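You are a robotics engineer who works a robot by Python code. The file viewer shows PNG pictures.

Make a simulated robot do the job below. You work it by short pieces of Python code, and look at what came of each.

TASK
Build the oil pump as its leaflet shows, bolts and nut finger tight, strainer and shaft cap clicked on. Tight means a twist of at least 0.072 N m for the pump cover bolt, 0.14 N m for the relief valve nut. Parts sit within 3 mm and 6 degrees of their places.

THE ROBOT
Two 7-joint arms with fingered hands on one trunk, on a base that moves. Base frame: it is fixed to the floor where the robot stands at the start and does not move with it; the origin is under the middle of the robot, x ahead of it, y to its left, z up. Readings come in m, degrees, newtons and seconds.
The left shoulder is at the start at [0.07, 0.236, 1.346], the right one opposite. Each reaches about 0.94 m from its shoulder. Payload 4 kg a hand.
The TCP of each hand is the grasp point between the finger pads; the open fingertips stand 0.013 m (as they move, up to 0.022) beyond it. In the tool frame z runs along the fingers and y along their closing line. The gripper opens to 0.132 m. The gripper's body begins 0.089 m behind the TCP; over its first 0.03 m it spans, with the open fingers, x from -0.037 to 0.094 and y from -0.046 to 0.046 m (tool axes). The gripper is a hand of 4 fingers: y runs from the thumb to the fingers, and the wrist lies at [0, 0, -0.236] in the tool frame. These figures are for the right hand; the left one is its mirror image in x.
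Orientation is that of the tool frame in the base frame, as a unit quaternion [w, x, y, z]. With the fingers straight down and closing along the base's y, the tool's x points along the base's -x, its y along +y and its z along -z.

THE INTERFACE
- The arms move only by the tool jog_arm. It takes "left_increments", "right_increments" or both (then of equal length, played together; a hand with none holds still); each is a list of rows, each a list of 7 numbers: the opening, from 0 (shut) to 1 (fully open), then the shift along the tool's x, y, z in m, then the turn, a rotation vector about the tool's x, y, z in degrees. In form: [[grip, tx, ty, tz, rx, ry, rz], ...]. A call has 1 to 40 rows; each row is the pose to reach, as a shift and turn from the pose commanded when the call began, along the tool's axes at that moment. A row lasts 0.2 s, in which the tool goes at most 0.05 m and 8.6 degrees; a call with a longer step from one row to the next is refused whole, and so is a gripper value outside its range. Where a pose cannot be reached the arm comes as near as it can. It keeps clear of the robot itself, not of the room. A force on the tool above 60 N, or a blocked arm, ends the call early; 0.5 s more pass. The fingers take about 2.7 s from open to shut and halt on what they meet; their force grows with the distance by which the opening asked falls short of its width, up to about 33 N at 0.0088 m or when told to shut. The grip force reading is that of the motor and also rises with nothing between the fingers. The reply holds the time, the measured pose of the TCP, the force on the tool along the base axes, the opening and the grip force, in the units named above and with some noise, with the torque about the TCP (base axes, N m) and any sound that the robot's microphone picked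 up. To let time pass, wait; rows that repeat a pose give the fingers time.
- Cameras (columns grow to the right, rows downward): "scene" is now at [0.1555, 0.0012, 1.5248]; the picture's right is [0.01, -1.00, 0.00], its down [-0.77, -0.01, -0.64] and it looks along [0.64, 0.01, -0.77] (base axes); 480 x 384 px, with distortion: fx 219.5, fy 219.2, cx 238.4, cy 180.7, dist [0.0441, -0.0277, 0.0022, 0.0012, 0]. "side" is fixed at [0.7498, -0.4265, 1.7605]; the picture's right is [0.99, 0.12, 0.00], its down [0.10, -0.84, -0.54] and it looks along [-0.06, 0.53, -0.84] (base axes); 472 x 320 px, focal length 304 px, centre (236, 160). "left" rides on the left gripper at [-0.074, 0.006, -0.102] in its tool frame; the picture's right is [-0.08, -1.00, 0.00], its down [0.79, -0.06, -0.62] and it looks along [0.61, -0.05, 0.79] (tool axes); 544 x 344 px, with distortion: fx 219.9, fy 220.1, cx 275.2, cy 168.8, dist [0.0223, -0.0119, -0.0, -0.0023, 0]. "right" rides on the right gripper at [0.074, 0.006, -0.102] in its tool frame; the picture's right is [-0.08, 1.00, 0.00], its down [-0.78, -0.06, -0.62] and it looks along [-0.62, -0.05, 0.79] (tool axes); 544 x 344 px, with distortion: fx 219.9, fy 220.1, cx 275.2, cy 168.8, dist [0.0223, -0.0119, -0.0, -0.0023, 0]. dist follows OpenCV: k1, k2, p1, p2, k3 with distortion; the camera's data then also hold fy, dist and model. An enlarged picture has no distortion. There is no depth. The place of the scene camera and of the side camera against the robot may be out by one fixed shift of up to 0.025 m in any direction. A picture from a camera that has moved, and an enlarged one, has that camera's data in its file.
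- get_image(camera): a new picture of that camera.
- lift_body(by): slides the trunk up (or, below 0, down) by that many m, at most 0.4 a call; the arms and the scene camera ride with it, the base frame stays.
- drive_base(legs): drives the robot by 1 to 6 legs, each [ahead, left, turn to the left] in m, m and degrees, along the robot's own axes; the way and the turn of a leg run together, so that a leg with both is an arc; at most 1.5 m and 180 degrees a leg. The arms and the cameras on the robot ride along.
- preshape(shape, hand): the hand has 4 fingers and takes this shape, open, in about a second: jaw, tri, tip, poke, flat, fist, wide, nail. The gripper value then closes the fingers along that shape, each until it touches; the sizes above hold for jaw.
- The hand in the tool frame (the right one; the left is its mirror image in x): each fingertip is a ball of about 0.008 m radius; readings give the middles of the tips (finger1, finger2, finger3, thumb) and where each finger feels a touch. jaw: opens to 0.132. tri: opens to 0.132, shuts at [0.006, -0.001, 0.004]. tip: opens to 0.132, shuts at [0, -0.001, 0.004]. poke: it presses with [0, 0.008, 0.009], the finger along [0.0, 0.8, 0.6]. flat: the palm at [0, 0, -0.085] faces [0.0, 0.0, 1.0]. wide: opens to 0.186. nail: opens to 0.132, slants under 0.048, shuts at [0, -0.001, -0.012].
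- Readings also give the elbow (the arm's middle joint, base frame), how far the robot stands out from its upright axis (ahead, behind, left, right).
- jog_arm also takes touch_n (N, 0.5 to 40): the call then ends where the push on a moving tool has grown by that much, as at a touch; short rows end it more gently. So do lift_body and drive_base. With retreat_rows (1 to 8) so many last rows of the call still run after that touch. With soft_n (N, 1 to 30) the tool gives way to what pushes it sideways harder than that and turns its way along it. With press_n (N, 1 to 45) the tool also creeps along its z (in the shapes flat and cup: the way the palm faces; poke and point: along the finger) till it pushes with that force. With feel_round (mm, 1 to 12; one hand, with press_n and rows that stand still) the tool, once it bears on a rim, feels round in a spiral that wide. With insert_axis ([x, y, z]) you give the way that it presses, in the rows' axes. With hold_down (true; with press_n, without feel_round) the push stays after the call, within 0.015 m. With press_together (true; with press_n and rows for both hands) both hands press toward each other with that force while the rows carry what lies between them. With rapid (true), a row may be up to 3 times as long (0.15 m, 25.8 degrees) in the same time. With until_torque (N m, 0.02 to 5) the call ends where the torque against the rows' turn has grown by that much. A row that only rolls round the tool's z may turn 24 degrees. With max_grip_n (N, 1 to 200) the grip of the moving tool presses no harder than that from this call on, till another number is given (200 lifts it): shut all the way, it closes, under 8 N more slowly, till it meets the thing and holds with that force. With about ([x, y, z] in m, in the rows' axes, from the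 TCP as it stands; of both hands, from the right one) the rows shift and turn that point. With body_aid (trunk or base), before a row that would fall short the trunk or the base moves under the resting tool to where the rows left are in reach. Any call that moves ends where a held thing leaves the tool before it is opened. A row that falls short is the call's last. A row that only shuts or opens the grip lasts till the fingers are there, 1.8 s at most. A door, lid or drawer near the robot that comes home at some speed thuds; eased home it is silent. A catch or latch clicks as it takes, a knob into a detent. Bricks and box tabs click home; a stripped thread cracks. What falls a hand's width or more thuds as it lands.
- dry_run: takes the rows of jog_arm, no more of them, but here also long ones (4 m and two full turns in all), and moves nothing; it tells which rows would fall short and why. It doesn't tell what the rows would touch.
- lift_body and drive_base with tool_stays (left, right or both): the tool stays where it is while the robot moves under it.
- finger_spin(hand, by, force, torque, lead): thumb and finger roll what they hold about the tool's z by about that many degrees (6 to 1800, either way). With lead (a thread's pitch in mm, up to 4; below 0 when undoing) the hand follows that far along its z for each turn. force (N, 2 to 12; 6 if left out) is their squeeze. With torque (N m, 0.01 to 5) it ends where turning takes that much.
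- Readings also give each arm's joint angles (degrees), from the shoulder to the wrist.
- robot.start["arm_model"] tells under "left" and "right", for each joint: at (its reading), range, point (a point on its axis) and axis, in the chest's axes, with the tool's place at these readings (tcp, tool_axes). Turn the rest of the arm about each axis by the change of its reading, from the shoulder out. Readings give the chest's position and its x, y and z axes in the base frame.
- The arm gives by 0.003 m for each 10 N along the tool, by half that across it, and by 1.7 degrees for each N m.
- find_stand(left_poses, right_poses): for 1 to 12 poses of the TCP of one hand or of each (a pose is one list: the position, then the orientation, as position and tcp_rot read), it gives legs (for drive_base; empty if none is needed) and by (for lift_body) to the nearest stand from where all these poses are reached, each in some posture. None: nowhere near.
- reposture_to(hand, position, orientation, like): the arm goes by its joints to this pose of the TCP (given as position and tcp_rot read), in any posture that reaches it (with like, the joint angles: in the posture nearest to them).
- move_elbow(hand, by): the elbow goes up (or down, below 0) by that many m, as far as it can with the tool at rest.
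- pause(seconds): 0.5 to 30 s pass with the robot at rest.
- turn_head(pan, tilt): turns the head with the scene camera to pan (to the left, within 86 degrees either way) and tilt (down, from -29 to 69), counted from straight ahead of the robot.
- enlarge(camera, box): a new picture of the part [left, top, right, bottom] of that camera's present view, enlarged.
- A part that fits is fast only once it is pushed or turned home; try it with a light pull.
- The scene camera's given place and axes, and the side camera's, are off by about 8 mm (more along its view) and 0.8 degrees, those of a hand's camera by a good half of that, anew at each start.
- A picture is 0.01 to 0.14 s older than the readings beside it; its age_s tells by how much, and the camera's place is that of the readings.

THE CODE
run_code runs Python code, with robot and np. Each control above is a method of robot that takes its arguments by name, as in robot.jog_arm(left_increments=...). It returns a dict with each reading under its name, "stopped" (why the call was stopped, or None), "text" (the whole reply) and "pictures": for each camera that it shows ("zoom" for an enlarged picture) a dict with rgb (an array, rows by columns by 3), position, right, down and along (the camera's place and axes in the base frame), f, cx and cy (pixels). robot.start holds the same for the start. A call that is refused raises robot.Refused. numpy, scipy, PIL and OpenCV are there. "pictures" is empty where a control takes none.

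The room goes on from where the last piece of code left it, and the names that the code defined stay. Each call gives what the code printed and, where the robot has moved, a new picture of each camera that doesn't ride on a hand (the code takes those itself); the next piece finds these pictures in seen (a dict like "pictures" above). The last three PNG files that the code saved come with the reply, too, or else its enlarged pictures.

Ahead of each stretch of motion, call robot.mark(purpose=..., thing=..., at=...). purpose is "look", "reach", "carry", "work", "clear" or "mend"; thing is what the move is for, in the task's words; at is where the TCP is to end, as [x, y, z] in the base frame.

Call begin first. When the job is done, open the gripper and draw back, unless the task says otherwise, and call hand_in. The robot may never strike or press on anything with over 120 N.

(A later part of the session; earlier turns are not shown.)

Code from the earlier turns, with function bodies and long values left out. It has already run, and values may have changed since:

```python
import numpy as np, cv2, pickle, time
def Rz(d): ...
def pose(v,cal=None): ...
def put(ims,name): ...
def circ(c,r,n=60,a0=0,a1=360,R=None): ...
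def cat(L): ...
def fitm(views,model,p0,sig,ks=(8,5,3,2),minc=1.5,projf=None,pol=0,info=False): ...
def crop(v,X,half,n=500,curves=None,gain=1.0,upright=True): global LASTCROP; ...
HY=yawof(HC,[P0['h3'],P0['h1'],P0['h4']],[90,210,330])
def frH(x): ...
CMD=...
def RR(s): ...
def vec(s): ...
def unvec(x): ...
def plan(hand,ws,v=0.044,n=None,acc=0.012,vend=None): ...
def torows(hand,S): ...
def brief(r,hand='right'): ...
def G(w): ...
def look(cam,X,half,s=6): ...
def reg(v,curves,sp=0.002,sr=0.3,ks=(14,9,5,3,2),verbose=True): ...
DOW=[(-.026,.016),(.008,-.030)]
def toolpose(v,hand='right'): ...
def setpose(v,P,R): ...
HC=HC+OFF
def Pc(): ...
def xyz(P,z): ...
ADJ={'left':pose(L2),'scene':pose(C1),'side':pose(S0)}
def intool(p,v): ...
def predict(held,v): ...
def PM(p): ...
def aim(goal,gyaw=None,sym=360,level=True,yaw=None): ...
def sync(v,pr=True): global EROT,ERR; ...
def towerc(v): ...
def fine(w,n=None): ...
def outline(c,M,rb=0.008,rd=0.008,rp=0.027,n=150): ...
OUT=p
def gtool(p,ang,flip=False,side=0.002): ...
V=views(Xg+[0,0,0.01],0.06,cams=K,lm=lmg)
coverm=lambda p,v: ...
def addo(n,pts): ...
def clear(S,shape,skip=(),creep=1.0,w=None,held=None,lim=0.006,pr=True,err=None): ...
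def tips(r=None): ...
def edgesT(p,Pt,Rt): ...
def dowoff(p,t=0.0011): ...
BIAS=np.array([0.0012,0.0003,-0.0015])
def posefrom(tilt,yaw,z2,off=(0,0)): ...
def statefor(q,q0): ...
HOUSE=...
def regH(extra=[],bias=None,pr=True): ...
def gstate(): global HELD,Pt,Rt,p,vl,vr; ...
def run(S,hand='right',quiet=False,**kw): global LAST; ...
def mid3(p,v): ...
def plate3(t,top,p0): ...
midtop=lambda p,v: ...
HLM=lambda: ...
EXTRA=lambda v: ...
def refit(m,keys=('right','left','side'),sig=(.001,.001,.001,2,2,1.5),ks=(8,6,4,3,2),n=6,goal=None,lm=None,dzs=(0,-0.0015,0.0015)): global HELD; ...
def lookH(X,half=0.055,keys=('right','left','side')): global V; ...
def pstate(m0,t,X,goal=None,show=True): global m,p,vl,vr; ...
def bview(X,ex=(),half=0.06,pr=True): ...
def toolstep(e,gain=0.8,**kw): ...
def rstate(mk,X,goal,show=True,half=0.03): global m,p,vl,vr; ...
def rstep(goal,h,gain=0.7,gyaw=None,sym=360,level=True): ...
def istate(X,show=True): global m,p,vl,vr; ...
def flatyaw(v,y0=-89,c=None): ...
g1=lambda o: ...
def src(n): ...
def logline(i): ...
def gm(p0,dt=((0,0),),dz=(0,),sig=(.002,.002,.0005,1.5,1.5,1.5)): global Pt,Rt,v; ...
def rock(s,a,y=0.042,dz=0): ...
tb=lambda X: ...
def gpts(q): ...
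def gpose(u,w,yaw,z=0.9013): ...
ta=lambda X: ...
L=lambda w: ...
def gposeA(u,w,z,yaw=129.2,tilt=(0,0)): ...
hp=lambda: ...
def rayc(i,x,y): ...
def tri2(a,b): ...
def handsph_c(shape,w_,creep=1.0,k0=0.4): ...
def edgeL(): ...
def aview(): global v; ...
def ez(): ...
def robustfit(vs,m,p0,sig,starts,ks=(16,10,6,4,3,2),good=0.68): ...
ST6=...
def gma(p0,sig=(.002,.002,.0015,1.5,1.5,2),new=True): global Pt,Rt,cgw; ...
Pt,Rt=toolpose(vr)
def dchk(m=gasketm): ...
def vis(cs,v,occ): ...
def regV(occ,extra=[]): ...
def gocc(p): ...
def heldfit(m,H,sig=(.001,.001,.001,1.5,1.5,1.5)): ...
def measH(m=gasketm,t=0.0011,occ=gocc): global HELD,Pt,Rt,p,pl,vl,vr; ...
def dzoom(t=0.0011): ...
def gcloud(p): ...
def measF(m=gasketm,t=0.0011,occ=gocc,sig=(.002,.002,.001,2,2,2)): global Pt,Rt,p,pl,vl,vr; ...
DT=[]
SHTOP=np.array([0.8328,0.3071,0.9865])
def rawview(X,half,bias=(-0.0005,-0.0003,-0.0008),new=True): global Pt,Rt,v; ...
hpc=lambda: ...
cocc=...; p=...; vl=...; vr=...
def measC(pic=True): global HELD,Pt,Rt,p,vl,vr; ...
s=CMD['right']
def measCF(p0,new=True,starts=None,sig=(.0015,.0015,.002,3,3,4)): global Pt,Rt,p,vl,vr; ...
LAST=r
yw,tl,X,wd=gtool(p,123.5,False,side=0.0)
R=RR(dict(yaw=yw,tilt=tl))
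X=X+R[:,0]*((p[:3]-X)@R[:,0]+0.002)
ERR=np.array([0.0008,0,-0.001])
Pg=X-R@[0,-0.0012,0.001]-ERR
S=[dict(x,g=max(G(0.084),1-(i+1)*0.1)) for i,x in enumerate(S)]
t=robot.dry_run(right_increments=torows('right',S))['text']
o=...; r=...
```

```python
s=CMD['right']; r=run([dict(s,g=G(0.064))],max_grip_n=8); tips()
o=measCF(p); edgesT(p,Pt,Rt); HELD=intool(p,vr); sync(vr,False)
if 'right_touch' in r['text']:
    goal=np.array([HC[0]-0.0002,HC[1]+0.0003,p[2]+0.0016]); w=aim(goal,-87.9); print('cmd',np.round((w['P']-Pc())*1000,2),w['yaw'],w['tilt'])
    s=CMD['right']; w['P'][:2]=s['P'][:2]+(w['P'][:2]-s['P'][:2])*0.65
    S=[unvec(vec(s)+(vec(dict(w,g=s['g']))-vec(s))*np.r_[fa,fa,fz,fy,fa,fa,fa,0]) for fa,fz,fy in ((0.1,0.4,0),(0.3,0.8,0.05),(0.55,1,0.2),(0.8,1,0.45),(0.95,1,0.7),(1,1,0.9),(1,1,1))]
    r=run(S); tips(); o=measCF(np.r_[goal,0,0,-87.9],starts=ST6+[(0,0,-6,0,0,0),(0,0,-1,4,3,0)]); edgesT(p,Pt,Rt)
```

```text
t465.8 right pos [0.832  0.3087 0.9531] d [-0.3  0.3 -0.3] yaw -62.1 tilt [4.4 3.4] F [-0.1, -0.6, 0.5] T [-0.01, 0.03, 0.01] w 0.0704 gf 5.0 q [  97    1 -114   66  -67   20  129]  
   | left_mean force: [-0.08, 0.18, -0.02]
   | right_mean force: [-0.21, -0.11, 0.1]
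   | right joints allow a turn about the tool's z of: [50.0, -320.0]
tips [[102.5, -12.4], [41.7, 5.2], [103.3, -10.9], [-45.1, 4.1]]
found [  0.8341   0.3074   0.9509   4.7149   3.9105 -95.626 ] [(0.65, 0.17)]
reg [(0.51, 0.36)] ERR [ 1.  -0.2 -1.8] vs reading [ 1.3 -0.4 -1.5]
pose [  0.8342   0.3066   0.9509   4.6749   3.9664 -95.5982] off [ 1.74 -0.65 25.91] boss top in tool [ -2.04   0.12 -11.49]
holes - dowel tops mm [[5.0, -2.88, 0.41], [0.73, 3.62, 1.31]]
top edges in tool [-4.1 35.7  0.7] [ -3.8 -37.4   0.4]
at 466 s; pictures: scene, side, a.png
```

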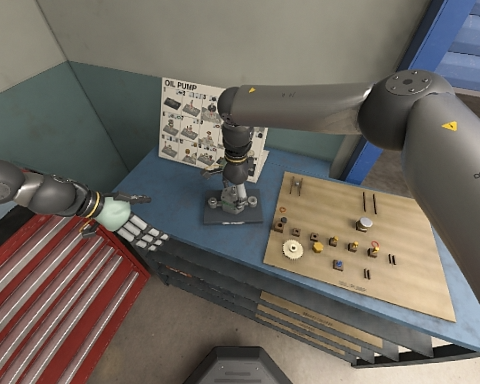

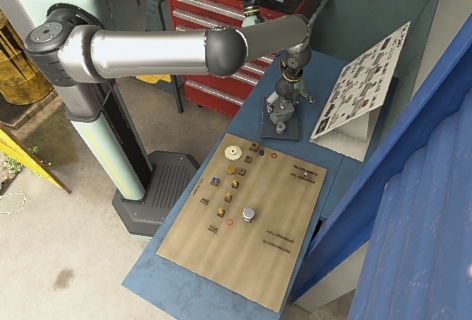

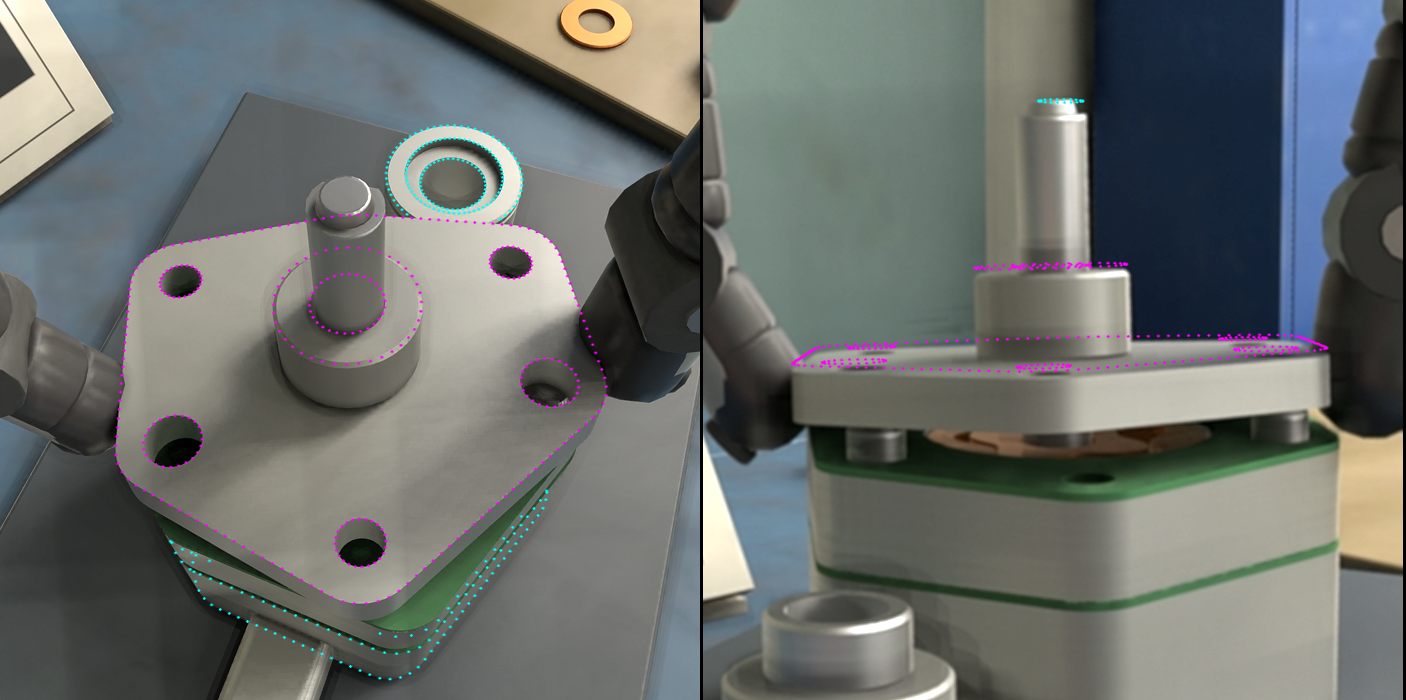

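```python
goal=np.array([HC[0]-0.0002,HC[1]+0.0003,p[2]+0.0016]); w=aim(goal,-87.9); print('cmd',np.round((w['P']-Pc())*1000,2),w['yaw'],w['tilt'])
s=CMD['right']; w['P'][:2]=s['P'][:2]+(w['P'][:2]-s['P'][:2])*0.65
S=[unvec(vec(s)+(vec(dict(w,g=s['g']))-vec(s))*np.r_[fa,fa,fz,fy,fa,fa,fa,0]) for fa,fz,fy in ((0.1,0.4,0),(0.3,0.8,0.05),(0.55,1,0.2),(0.8,1,0.45),(0.95,1,0.7),(1,1,0.9),(1,1,1))]
r=run(S); tips(); o=measCF(np.r_[goal,0,0,-87.9],starts=ST6+[(0,0,-6,0,0,0),(0,0,-1,4,3,0)]); edgesT(p,Pt,Rt)
```

```text
cmd [-2.19  0.85  1.4 ] -54.392156273133196 [-0.0665 -0.3552 -0.0434]
t467.9 right pos [0.8302 0.3076 0.9534] d [-0.7 -1.4 -1.4] yaw -54.3 tilt [-0.2 -0.2] F [0.1, -0.6, 6.3] T [-0.02, 0.01, -0.02] w 0.0645 gf 1.6 q [  98   -1 -117   68  -68   17  125]  
   | right joints allow a turn about the tool's z of: [50.0, -320.0]
tips [[88.7, -1.8], [39.6, 5.0], [90.4, -2.1], [-41.7, 3.5]]
found [  0.8331   0.3087   0.9451  -2.5818   1.9804 -88.597 ] [(0.34, 0.44)]
reg [(0.33, 0.48)] ERR [ 0.9 -0.7  0.2] vs reading [1.6 0.7 1.6]
pose [  0.8335   0.3091   0.9482  -2.77     1.9547 -88.5075] off [ 1.    1.85 23.14] boss top in tool [-0.16  2.59 -5.16]
holes - dowel tops mm [[1.31, 0.78, -4.88], [1.06, 1.57, -1.75]]
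top edges in tool [-2.7 37.4  9.1] [ -1.8 -35.6   4.3]
at 483 s; pictures: scene, side, a.png
```

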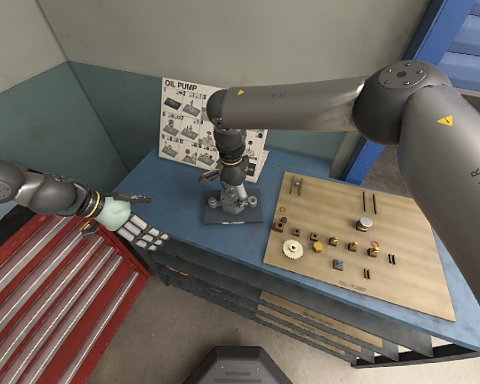

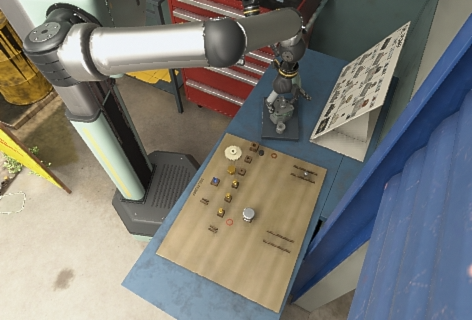

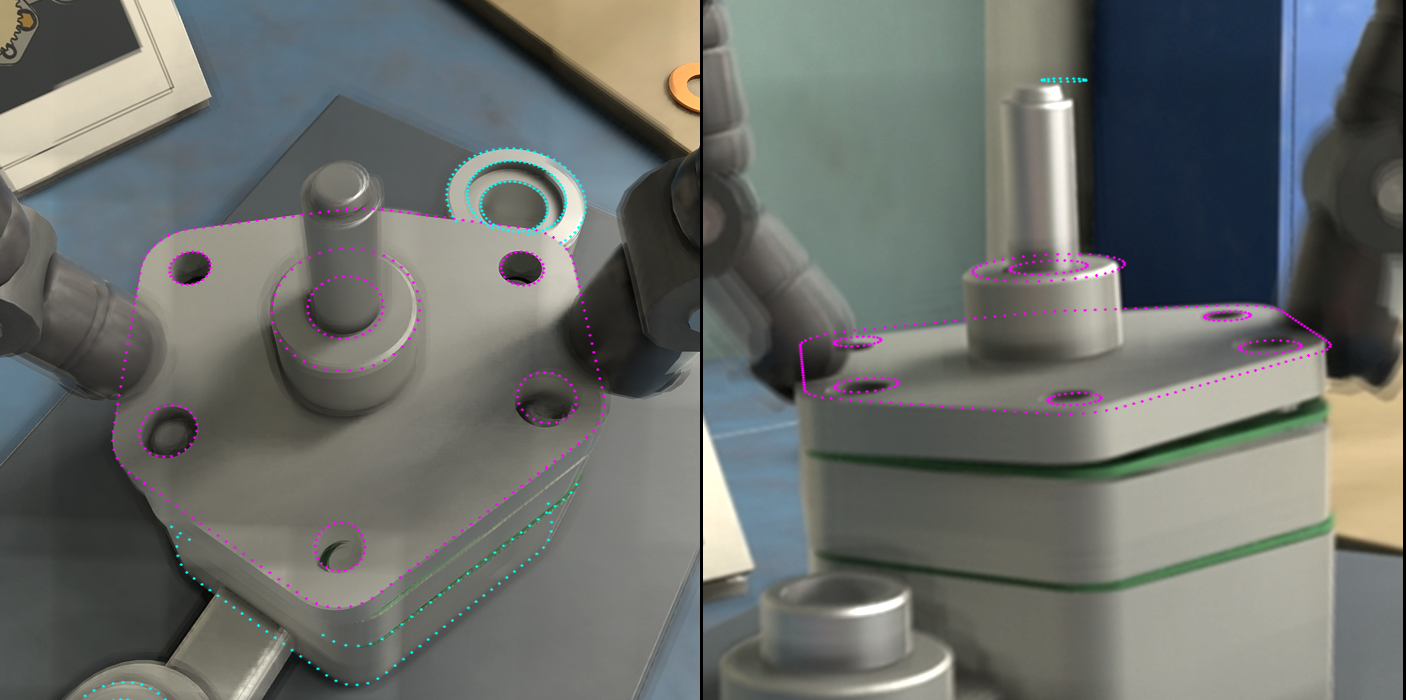

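```python
s=CMD['right']; robot.mark(purpose='clear',thing='cover',at=[float(s['P'][0]),float(s['P'][1]),0.962])
r=run([dict(s,g=G(0.082),P=s['P']+[0,0,z*0.001]) for z in (1.5,4,6.5,8)]); tips()
o=measCF(np.r_[HC[:2],0.9465,0,0,-88],starts=ST6+[(0,0,1.5,-2.5,2,0)]); edgesT(p,Pt,Rt)
```

```text
t484.1 right pos [0.8305 0.3105 0.9625] d [-0.4  1.5 -0.3] yaw -54.4 tilt [-0.2 -0.2] F [0.8, -0.1, 0.8] T [0.01, 0.01, 0.01] w 0.0817 gf 0.1 q [  99   -1 -116   68  -69   18  125]  
   | right joints allow a turn about the tool's z of: [50.0, -320.0]
tips [[103.3, -13.1], [49.1, 5.2], [95.9, -6.3], [-49.6, 3.5]]
found [  0.8328   0.311    0.95    -2.2994   3.3728 -88.4299] [(0.73, 0.13)]
reg [(0.43, 0.32)] ERR [ 1.2  0.3 -1.9] vs reading [ 1.6 -1.2 -1.6]
pose [  0.8332   0.3095   0.9499  -2.2612   3.3775 -88.4245] off [ 0.65  2.22 24.87] boss top in tool [-0.48  1.84 -0.93]
holes - dowel tops mm [[0.73, 1.25, -3.29], [0.59, 1.97, 0.64]]
top edges in tool [-2.7 36.5 13.6] [ -2.  -36.4   8.3]
at 484 s; pictures: scene, side, a.png
```

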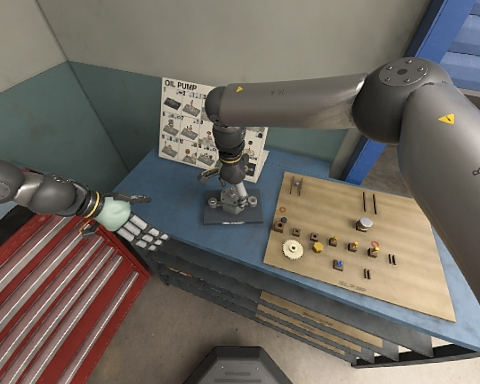

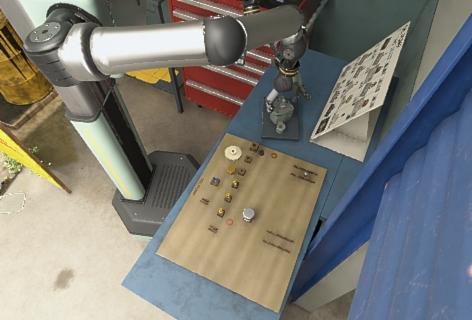

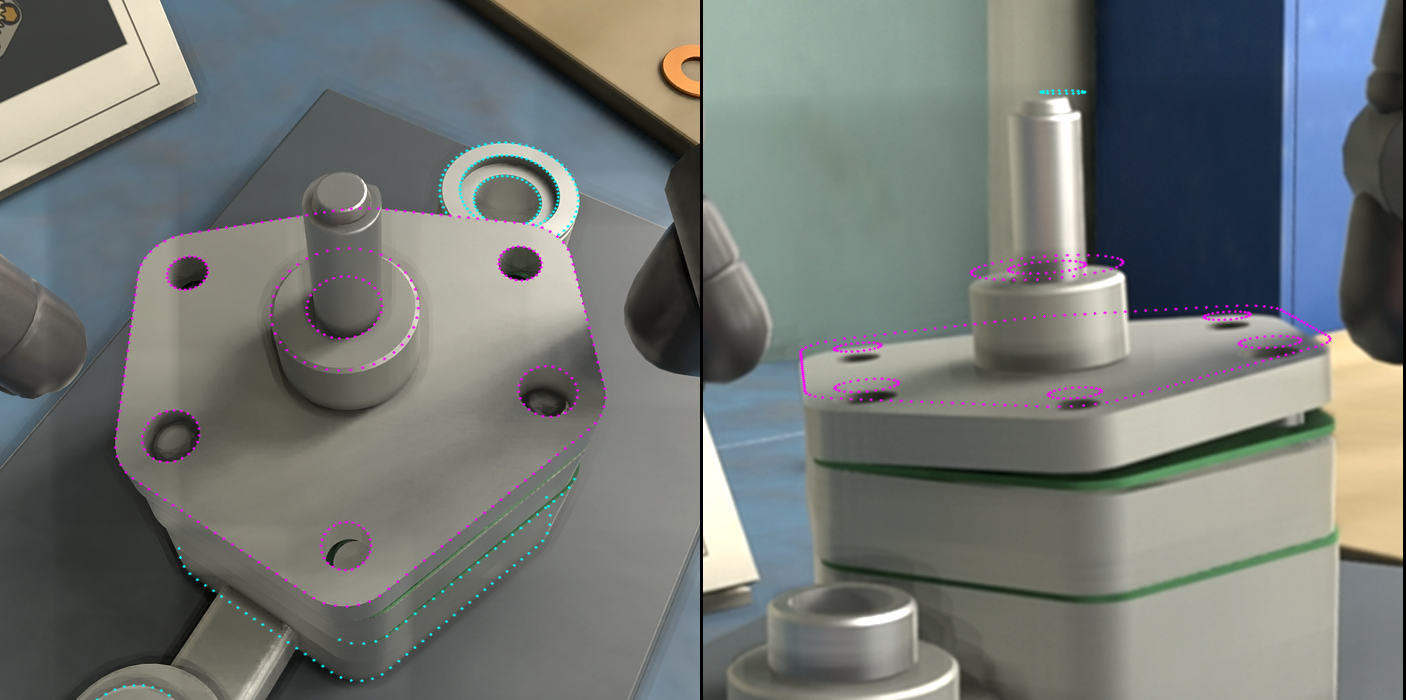

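```python
def joint(m,p0,sig=(.001,.001,.001,.5,.5,.5)):
    """slide the part along the right camera's ray until the left picture agrees"""
    P,_=pose(vr); d=(p0[:3]-P)/np.linalg.norm(p0[:3]-P); best=None
    for a in np.arange(-0.003,0.0031,0.0005):
        pl,q=fitm([vl],m,p0+np.r_[d*a,0,0,0],(.0003,.0003,.0002,.2,.2,0),ks=(3,2,2))
        if best is None or q[0][0]>best[0]: best=(q[0][0],pl,a)
    print('along ray %.1f mm'%(best[2]*1000),'score',best[0],np.round(best[1],4)); return best[1]
pj=joint(coverm,p); dowoff(pj,0.007)
h=lambda d,z:pj[:3]+PM(pj)@[d[0],d[1],z]
put([crop(vr,p[:3]+PM(p)@[*d,0],0.008,400,None,gain=2.0) for d in DOW]+[crop(vl,xyz(DT[1],0.943),0.012,400,[circ(h(DOW[1],0),0.00435,30,R=PM(pj)),circ(h(DOW[1],-0.007),0.00435,30,R=PM(pj))],gain=2.2)],'a.png')
put([crop(vl,xyz(HC,0.935),0.048,1100,[outline(xyz(HC,z),Rz(HY),*OUT) for z in (0.925,0.9384)],gain=1.6)],'b.png')
```

```text
along ray 2.0 mm score 0.67 [  0.8337   0.3088   0.9481  -2.4012   3.4746 -88.4245]
holes - dowel tops mm [[1.29, 0.49, -5.13], [1.17, 1.21, -1.04]]
at 484 s; pictures: a.png, b.png
```

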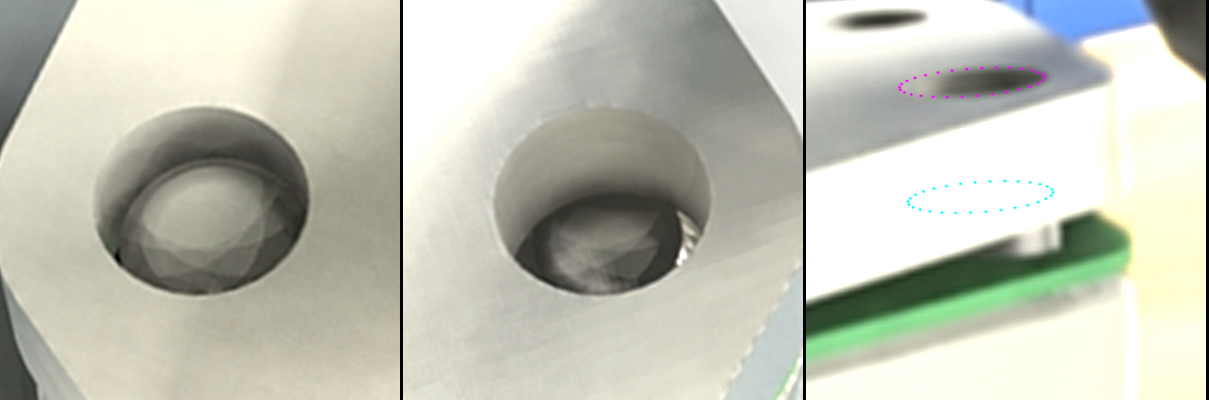

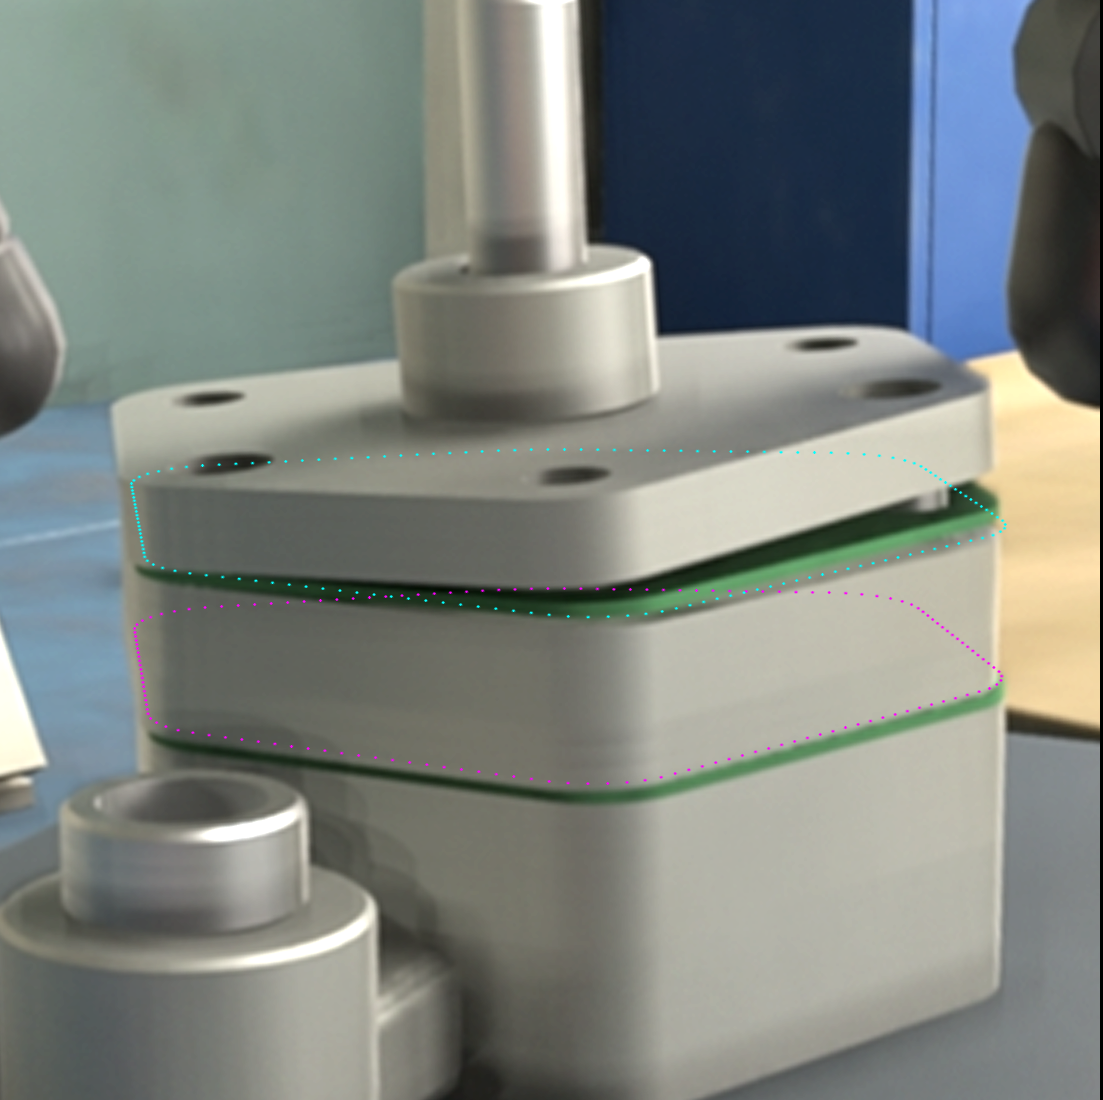

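```python
robot.mark(purpose='mend',thing='cover',at=[0.827,0.305,0.950])
s=CMD['right']; ey=RR(s)[:,1]; dz=-(0.0136+0.0030-0.0052)
S=[dict(s,P=s['P']+[0,0,dz*fz]-ey*dy*0.001) for fz,dy in ((0.15,0),(0.45,0.3),(0.78,1.2),(0.95,2.5),(1,3.6),(1,4.4),(1,5.0),(1,5.5),(1,5.9),(1,5.9))]
r=run(S); tips()
def regL():
    """left camera on the lower gasket's line and the tower"""
    cs=towerc(vl)+HOUSE[:1]; best=None; a0=vl['adj'].copy()
    for dz in (0,-0.0012,0.0012,-0.0024,0.0024):
        vl['adj']=a0+[0,0,dz,0,0,0]; q=reg(vl,cs+[circ(frH([-.066,0,.0054]),.009,40)],0.0006,0.02,(4,3,2,2),verbose=False)
        if best is None or q[0][0]>best[0]: best=(q[0][0],vl['adj'].copy(),dz)
    vl['adj']=best[1]; return best[0],best[2]
o=measCF(np.r_[HC[:2],0.947,0,0,-88],starts=ST6+[(0,0,2.5,-2.5,3,0)]); print(regL())
put([crop(vl,xyz(HC,0.935),0.048,900,[outline(xyz(HC,z),Rz(HY),*OUT) for z in (0.925,0.9384)],gain=1.6)],'b.png')
```

```text
t486.1 right pos [0.8258 0.3062 0.9491] d [-0.3  0.6 -2.3] yaw -54.4 tilt [-0.2 -0.2] F [0.1, 0.6, -0.5] T [-0.03, 0.0, 0.03] w 0.0816 gf 0.0 q [  98   -1 -117   70  -67   16  126]  
   | right joints allow a turn about the tool's z of: [50.0, -320.0]
tips [[103.3, -13.1], [49.1, 5.2], [95.9, -6.3], [-49.6, 3.5]]
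found [  0.8322   0.3091   0.949   -2.2817   3.4174 -88.5213] [(0.71, 0.15)]
reg [(0.45, 0.21)] ERR [ 1.4  0.8 -2.9] vs reading [ 1.7  0.2 -0.6]
pose [  0.8327   0.309    0.9498  -2.2401   3.4071 -88.5327] off [ 0.24  1.75 24.79] boss top in tool [ -1.03   6.64 -13.32]
holes - dowel tops mm [[0.36, 0.75, -3.38], [0.15, 1.56, 0.57]]
(0.35, 0)
at 486 s; pictures: scene, side, a.png, b.png
```

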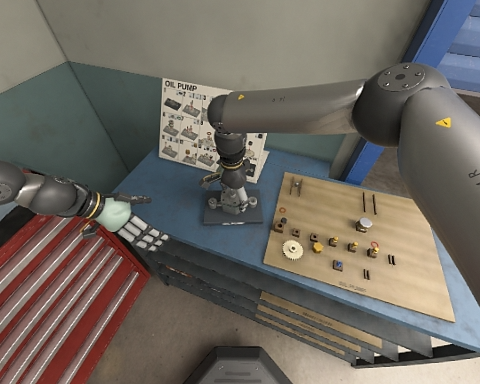

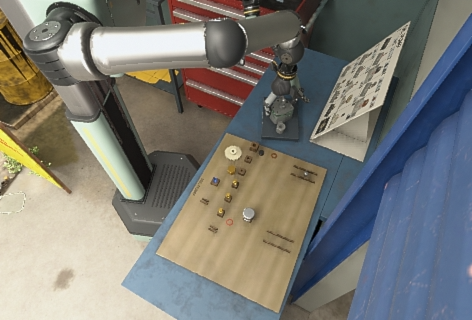

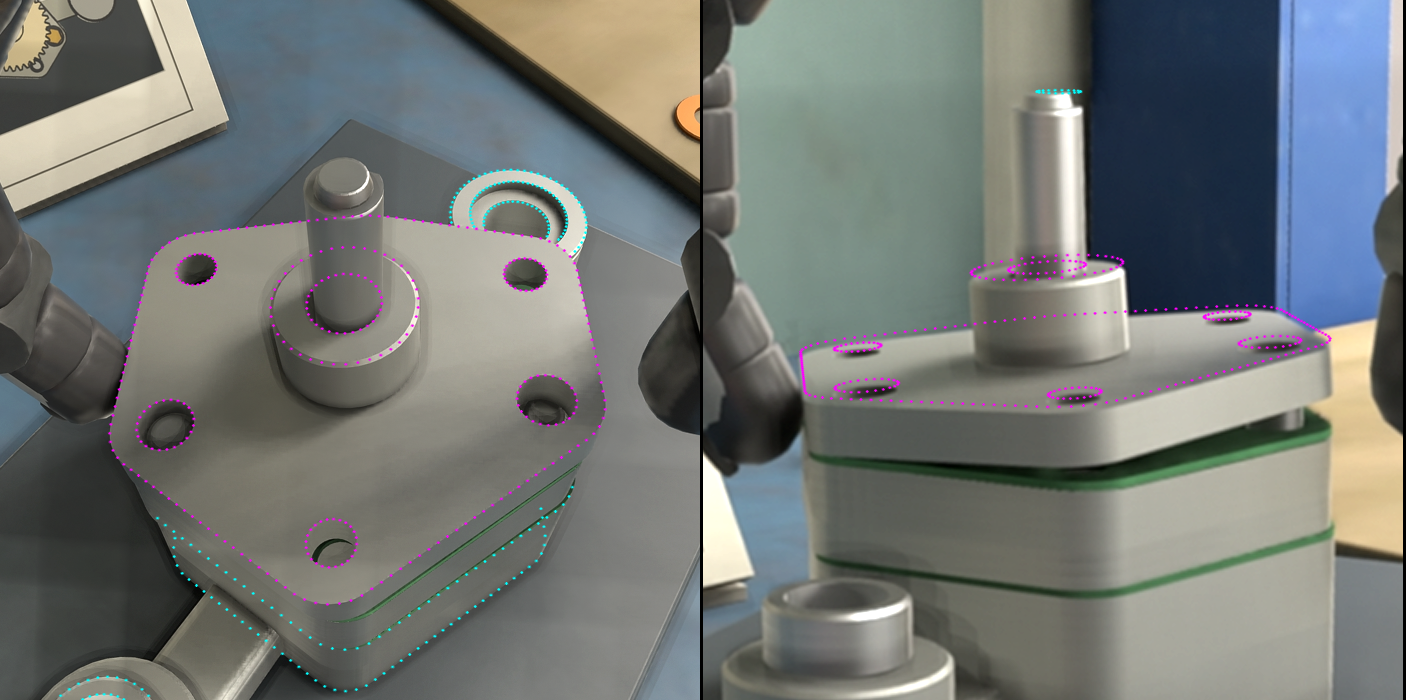

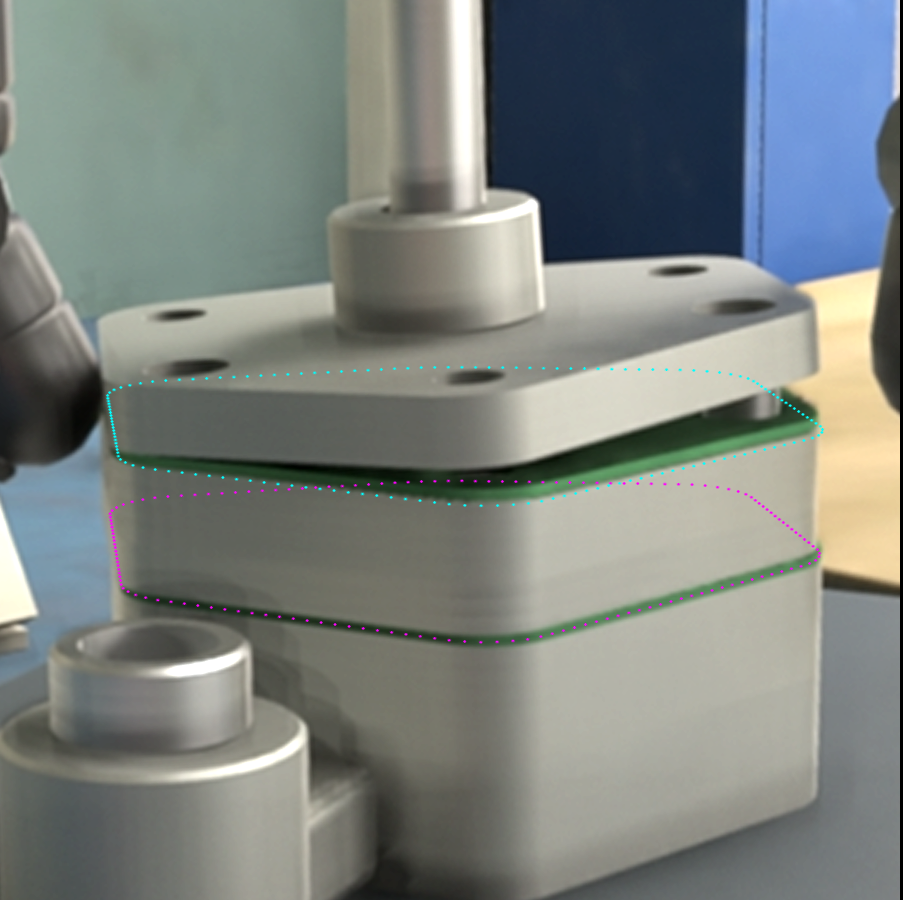

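```python
import inspect
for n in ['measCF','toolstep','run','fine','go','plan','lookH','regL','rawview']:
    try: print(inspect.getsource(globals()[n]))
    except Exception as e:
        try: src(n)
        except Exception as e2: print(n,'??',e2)
```

```text
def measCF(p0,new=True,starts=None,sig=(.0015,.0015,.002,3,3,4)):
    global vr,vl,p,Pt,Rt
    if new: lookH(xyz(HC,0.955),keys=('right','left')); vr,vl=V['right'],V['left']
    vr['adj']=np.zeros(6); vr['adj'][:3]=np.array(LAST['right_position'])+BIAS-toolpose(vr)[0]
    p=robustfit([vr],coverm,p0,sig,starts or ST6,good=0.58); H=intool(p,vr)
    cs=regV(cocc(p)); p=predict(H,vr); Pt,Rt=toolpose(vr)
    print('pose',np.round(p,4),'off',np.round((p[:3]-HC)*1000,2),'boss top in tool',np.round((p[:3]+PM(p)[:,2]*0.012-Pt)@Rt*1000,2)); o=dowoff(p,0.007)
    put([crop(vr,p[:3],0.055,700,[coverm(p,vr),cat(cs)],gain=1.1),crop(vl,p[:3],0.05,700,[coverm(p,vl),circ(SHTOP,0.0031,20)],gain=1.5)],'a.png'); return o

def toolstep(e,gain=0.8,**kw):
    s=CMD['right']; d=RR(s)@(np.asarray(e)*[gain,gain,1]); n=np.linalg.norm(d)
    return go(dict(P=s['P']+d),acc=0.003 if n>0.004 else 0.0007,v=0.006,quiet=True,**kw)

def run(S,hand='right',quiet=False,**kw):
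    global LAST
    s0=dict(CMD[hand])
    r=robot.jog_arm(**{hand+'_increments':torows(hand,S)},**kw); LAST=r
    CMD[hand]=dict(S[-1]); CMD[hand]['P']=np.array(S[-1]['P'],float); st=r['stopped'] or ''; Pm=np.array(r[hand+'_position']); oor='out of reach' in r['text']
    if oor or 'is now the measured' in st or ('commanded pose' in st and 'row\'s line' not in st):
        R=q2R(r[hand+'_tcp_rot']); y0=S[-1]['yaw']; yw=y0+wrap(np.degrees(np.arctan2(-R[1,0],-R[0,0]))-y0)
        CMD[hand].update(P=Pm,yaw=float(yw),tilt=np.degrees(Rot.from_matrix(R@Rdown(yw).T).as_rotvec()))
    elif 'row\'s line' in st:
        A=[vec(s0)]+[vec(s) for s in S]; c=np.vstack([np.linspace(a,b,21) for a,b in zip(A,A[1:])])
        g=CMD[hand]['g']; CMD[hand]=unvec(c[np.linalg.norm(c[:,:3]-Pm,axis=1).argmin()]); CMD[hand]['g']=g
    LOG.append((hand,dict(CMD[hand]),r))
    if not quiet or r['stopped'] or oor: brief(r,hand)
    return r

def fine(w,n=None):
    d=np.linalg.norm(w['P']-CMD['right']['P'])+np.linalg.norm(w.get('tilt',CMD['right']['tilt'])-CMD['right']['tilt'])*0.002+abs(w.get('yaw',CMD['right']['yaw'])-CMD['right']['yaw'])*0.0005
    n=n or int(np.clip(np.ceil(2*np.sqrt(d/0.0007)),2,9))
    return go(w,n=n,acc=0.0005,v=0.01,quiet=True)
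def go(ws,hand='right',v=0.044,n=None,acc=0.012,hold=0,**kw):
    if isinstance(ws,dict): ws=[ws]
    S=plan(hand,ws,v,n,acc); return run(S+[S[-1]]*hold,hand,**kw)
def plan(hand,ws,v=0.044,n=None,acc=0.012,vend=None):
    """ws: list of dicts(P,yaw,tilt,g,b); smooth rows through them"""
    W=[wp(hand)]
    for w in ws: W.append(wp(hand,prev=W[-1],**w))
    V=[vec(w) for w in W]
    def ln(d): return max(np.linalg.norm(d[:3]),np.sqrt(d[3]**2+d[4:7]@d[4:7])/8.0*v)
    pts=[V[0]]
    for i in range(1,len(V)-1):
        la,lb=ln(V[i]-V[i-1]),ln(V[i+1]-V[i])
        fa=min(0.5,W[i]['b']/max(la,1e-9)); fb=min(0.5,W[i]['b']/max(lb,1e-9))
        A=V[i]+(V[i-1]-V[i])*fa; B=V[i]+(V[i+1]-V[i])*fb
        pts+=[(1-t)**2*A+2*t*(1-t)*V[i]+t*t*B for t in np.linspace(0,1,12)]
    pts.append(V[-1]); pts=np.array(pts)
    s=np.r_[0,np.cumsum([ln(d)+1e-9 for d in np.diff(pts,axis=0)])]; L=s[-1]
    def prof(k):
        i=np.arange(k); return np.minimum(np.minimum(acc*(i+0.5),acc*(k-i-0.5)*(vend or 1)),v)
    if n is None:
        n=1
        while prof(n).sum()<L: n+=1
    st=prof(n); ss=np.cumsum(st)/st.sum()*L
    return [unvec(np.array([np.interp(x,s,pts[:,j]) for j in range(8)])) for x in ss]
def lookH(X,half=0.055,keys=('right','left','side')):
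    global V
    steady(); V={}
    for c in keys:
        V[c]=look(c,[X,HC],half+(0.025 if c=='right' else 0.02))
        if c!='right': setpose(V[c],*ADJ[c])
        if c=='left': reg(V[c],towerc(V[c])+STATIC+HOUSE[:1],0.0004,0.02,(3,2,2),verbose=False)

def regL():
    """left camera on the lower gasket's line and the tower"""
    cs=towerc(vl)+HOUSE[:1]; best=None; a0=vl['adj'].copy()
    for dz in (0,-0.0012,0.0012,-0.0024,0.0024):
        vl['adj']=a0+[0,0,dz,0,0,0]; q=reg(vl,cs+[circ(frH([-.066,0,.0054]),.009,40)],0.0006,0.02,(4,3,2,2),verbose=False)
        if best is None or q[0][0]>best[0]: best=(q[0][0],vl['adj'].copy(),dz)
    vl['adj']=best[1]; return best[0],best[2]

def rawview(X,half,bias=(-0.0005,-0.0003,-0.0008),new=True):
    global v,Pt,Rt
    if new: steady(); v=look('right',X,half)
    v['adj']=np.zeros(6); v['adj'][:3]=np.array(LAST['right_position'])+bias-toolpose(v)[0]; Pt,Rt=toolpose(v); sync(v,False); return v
at 486 s; pictures: none, as the robot has not moved
```

```python
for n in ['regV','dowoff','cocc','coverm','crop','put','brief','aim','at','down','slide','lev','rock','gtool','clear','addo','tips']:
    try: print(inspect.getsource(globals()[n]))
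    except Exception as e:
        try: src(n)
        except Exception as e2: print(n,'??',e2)
```

```text
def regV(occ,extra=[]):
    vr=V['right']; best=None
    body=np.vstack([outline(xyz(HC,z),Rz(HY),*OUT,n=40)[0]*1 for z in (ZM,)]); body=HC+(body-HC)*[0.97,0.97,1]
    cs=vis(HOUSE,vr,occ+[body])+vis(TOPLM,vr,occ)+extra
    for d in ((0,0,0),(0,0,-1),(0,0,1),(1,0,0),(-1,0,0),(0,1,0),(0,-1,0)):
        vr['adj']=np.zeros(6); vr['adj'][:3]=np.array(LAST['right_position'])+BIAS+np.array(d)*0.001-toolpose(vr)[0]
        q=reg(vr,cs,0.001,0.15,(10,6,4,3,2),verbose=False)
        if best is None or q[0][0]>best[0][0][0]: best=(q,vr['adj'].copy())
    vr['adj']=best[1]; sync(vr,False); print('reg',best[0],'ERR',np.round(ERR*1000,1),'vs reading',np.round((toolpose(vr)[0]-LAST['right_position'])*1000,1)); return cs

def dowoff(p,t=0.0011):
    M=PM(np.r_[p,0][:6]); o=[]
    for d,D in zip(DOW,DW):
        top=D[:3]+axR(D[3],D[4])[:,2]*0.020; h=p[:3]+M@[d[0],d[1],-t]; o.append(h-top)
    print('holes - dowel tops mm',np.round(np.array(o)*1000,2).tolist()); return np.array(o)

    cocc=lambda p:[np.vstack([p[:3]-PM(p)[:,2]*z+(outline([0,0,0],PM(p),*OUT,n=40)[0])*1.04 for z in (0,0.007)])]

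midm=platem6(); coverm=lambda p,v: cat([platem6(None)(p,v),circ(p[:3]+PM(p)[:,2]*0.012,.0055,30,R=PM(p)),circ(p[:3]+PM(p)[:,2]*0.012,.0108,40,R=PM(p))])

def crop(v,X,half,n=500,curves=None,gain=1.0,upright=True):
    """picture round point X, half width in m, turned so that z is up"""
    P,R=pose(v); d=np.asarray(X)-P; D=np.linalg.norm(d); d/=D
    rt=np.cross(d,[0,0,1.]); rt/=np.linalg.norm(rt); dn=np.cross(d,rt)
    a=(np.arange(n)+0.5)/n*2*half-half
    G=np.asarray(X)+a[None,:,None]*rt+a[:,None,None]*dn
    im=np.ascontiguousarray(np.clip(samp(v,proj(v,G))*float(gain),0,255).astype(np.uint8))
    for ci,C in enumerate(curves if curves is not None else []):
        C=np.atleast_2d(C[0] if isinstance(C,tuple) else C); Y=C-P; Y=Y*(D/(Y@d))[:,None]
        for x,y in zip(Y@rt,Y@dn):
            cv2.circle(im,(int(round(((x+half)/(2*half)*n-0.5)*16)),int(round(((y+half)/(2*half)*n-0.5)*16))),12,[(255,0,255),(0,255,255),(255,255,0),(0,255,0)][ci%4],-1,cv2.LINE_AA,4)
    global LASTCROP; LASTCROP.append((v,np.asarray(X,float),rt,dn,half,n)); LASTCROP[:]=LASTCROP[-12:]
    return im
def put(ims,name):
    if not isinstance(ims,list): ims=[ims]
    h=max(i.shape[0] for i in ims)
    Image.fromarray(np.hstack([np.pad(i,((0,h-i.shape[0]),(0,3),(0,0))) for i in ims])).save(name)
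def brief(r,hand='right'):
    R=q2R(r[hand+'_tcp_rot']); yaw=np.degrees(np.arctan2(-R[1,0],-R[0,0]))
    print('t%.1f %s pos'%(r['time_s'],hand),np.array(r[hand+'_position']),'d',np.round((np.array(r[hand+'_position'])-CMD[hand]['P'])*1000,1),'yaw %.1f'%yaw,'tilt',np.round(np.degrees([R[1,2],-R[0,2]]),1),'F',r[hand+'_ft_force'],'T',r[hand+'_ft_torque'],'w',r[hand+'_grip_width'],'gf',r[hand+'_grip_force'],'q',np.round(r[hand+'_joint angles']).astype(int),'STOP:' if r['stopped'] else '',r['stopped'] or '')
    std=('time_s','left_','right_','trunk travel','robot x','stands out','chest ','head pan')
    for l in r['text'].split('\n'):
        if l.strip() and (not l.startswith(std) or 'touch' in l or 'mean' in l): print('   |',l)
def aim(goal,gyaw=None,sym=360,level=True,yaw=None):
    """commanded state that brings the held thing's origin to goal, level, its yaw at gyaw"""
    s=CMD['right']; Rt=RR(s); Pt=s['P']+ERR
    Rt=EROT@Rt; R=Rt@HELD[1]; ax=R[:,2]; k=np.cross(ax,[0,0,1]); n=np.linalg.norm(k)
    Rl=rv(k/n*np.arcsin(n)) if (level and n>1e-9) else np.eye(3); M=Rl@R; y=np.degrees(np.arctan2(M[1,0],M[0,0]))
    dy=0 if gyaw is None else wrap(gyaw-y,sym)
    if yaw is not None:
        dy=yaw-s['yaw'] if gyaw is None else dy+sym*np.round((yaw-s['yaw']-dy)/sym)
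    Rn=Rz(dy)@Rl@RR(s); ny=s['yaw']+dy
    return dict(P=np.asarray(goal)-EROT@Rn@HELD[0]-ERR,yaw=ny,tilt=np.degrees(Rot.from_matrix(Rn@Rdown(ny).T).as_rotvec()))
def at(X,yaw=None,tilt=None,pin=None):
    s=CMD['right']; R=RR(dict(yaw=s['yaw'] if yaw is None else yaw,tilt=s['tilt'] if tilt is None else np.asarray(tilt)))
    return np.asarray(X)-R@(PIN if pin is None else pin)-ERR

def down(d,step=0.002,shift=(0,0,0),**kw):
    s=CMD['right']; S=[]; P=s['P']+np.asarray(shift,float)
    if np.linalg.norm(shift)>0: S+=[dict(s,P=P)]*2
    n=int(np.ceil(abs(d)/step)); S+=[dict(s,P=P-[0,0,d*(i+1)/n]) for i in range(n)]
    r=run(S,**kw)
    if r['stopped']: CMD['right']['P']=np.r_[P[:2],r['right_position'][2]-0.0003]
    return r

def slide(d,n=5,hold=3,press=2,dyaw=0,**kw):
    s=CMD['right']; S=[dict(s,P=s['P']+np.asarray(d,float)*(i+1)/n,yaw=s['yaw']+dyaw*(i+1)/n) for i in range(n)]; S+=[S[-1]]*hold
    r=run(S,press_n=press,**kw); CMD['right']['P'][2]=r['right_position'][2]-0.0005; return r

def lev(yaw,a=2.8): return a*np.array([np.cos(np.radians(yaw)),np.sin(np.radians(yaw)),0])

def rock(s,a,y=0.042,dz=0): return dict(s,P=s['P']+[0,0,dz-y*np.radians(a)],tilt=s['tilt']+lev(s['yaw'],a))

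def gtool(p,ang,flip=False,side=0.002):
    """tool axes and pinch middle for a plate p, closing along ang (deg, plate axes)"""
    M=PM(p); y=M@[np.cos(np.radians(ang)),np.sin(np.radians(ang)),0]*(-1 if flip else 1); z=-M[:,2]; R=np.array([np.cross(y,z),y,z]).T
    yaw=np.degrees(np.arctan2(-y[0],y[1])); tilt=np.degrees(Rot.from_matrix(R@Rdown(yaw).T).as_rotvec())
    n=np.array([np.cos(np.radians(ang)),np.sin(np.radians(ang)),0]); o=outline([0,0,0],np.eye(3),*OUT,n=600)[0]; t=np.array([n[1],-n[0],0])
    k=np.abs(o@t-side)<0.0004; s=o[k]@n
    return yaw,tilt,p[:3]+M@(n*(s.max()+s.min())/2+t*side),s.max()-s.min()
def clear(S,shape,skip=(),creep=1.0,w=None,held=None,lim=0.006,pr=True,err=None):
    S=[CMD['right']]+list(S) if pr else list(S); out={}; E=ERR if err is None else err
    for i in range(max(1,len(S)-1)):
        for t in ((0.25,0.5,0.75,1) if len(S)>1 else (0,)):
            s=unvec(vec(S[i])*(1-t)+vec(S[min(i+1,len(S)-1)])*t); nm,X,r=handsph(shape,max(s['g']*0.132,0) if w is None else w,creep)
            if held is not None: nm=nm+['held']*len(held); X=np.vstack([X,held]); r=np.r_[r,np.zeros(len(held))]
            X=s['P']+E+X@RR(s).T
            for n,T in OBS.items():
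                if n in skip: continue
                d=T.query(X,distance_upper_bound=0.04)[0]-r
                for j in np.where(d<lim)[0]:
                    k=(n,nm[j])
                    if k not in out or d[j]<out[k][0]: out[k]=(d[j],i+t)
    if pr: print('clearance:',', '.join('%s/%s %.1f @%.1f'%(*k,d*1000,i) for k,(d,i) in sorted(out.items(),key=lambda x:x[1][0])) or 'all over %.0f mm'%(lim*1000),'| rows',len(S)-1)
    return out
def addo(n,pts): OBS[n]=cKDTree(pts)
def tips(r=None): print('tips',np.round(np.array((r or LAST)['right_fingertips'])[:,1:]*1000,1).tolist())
at 486 s; pictures: none, as the robot has not moved
```

```python
o=measCF(p.copy()); print(CMD['right']); print(LAST['text'][:1500])
```

```text
found [  0.8322   0.3091   0.949   -2.2821   3.4211 -88.5267] [(0.72, 0.16)]
reg [(0.48, 0.22)] ERR [ 1.4  0.8 -2.9] vs reading [ 1.7  0.2 -0.6]
pose [  0.8327   0.309    0.9498  -2.2209   3.416  -88.5241] off [ 0.24  1.74 24.82] boss top in tool [ -1.04   6.63 -13.32]
holes - dowel tops mm [[0.35, 0.75, -3.34], [0.16, 1.55, 0.6]]
{'P': array([0.8261, 0.3056, 0.9514]), 'yaw': -54.392156273133196, 'tilt': array([-0.0665, -0.3552, -0.0434]), 'g': 0.6212121212121212}
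time_s: 486.1
left_position: [0.7271, 0.5262, 0.9753]
left_tcp_rot: [0.158, 0.812, -0.501, 0.255]
left_ft_force: [0.4, 0.1, 0.0]
left_ft_torque: [0.03, 0.0, 0.04]
left_grip_width: 0.1317
left_grip_force: 0.0
left_shape: jaw
left_fingertips: [[-0.0229, 0.0741, 0.0054], [0.0, 0.0736, 0.005], [0.0226, 0.0739, 0.0047], [-0.0007, -0.076, 0.0046]]
left_joint angles: [97.0, 74.8, -115.7, 120.6, -39.6, 4.1, -20.3]
left_elbow: [0.4328, 0.8519, 1.3274]
right_position: [0.8258, 0.3062, 0.9491]
right_tcp_rot: [0.002, 0.457, 0.889, -0.001]
right_ft_force: [0.1, 0.6, -0.5]
right_ft_torque: [-0.03, 0.0, 0.03]
right_grip_width: 0.0816
right_grip_force: 0.0
right_shape: tip
right_fingertips: [[0.0231, 0.1033, -0.0131], [0.0003, 0.0491, 0.0052], [-0.0232, 0.0959, -0.0063], [0.0003, -0.0496, 0.0035]]
right_joint angles: [98.2, -0.7, -117.1, 69.8, -67.0, 16.4, 126.3]
right_elbow: [0.6622, 0.0856, 1.3576]
right joints allow a turn about the tool's z of: [50.0, -320.0]
trunk travel left (down, up): [-0.801, 0.139]
robot x, y, heading: [0.2479, 0.288, 0.0]
stands out: [0.686, 0.288, 0.642, 0.301]
chest position: [0.2495, 0.2913, 1.3236]
chest axes: [[1.0, 0.0011, -0.0036], [-0.0011, 1.0, -0.0018], [0.0036, 0.0018, 1.0]]
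head pan, tilt: [0.6, 50.0]
at 486 s; pictures: a.png
```

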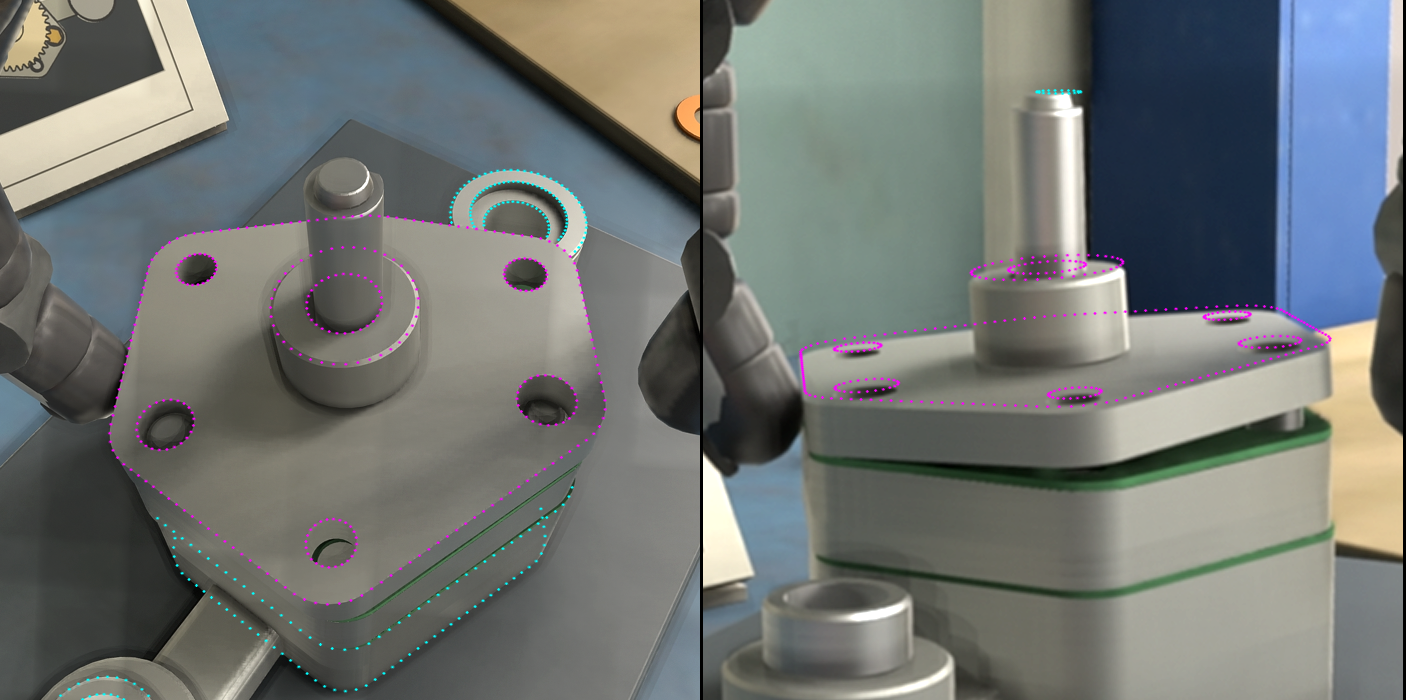

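```python
M=PM(p); H1=p[:3]+M@[DOW[0][0],DOW[0][1],0]; H2=p[:3]+M@[DOW[1][0],DOW[1][1],0]
print(DOW,H1,H2)
v2=look('right',[H2],0.012); v2['adj']=vr['adj'].copy()
v1=look('right',[H1],0.012); v1['adj']=vr['adj'].copy()
v3=look('left',[H2-[0,0,0.007]],0.014); setpose(v3,*ADJ['left']); v3['adj']=vl['adj'].copy()
put([crop(v1,H1,0.009,460,gain=1.8),crop(v2,H2,0.009,460,gain=1.8),crop(v3,H2-[0,0,0.007],0.012,460,gain=1.5)],'a.png')
print((H1-Pt)@Rt*1000,(H2-Pt)@Rt*1000, RR(CMD['right']))
```

```text
[(-0.026, 0.016), (0.008, -0.03)] [0.848  0.3354 0.9479] [0.803  0.3003 0.952 ]
[11.5989 33.5594  0.5184] [  9.321  -23.4521  -3.5426] [[-0.5816  0.8134  0.0062]
 [ 0.8135  0.5816 -0.0012]
 [-0.0046  0.0044 -1.    ]]
at 486 s; pictures: a.png
```

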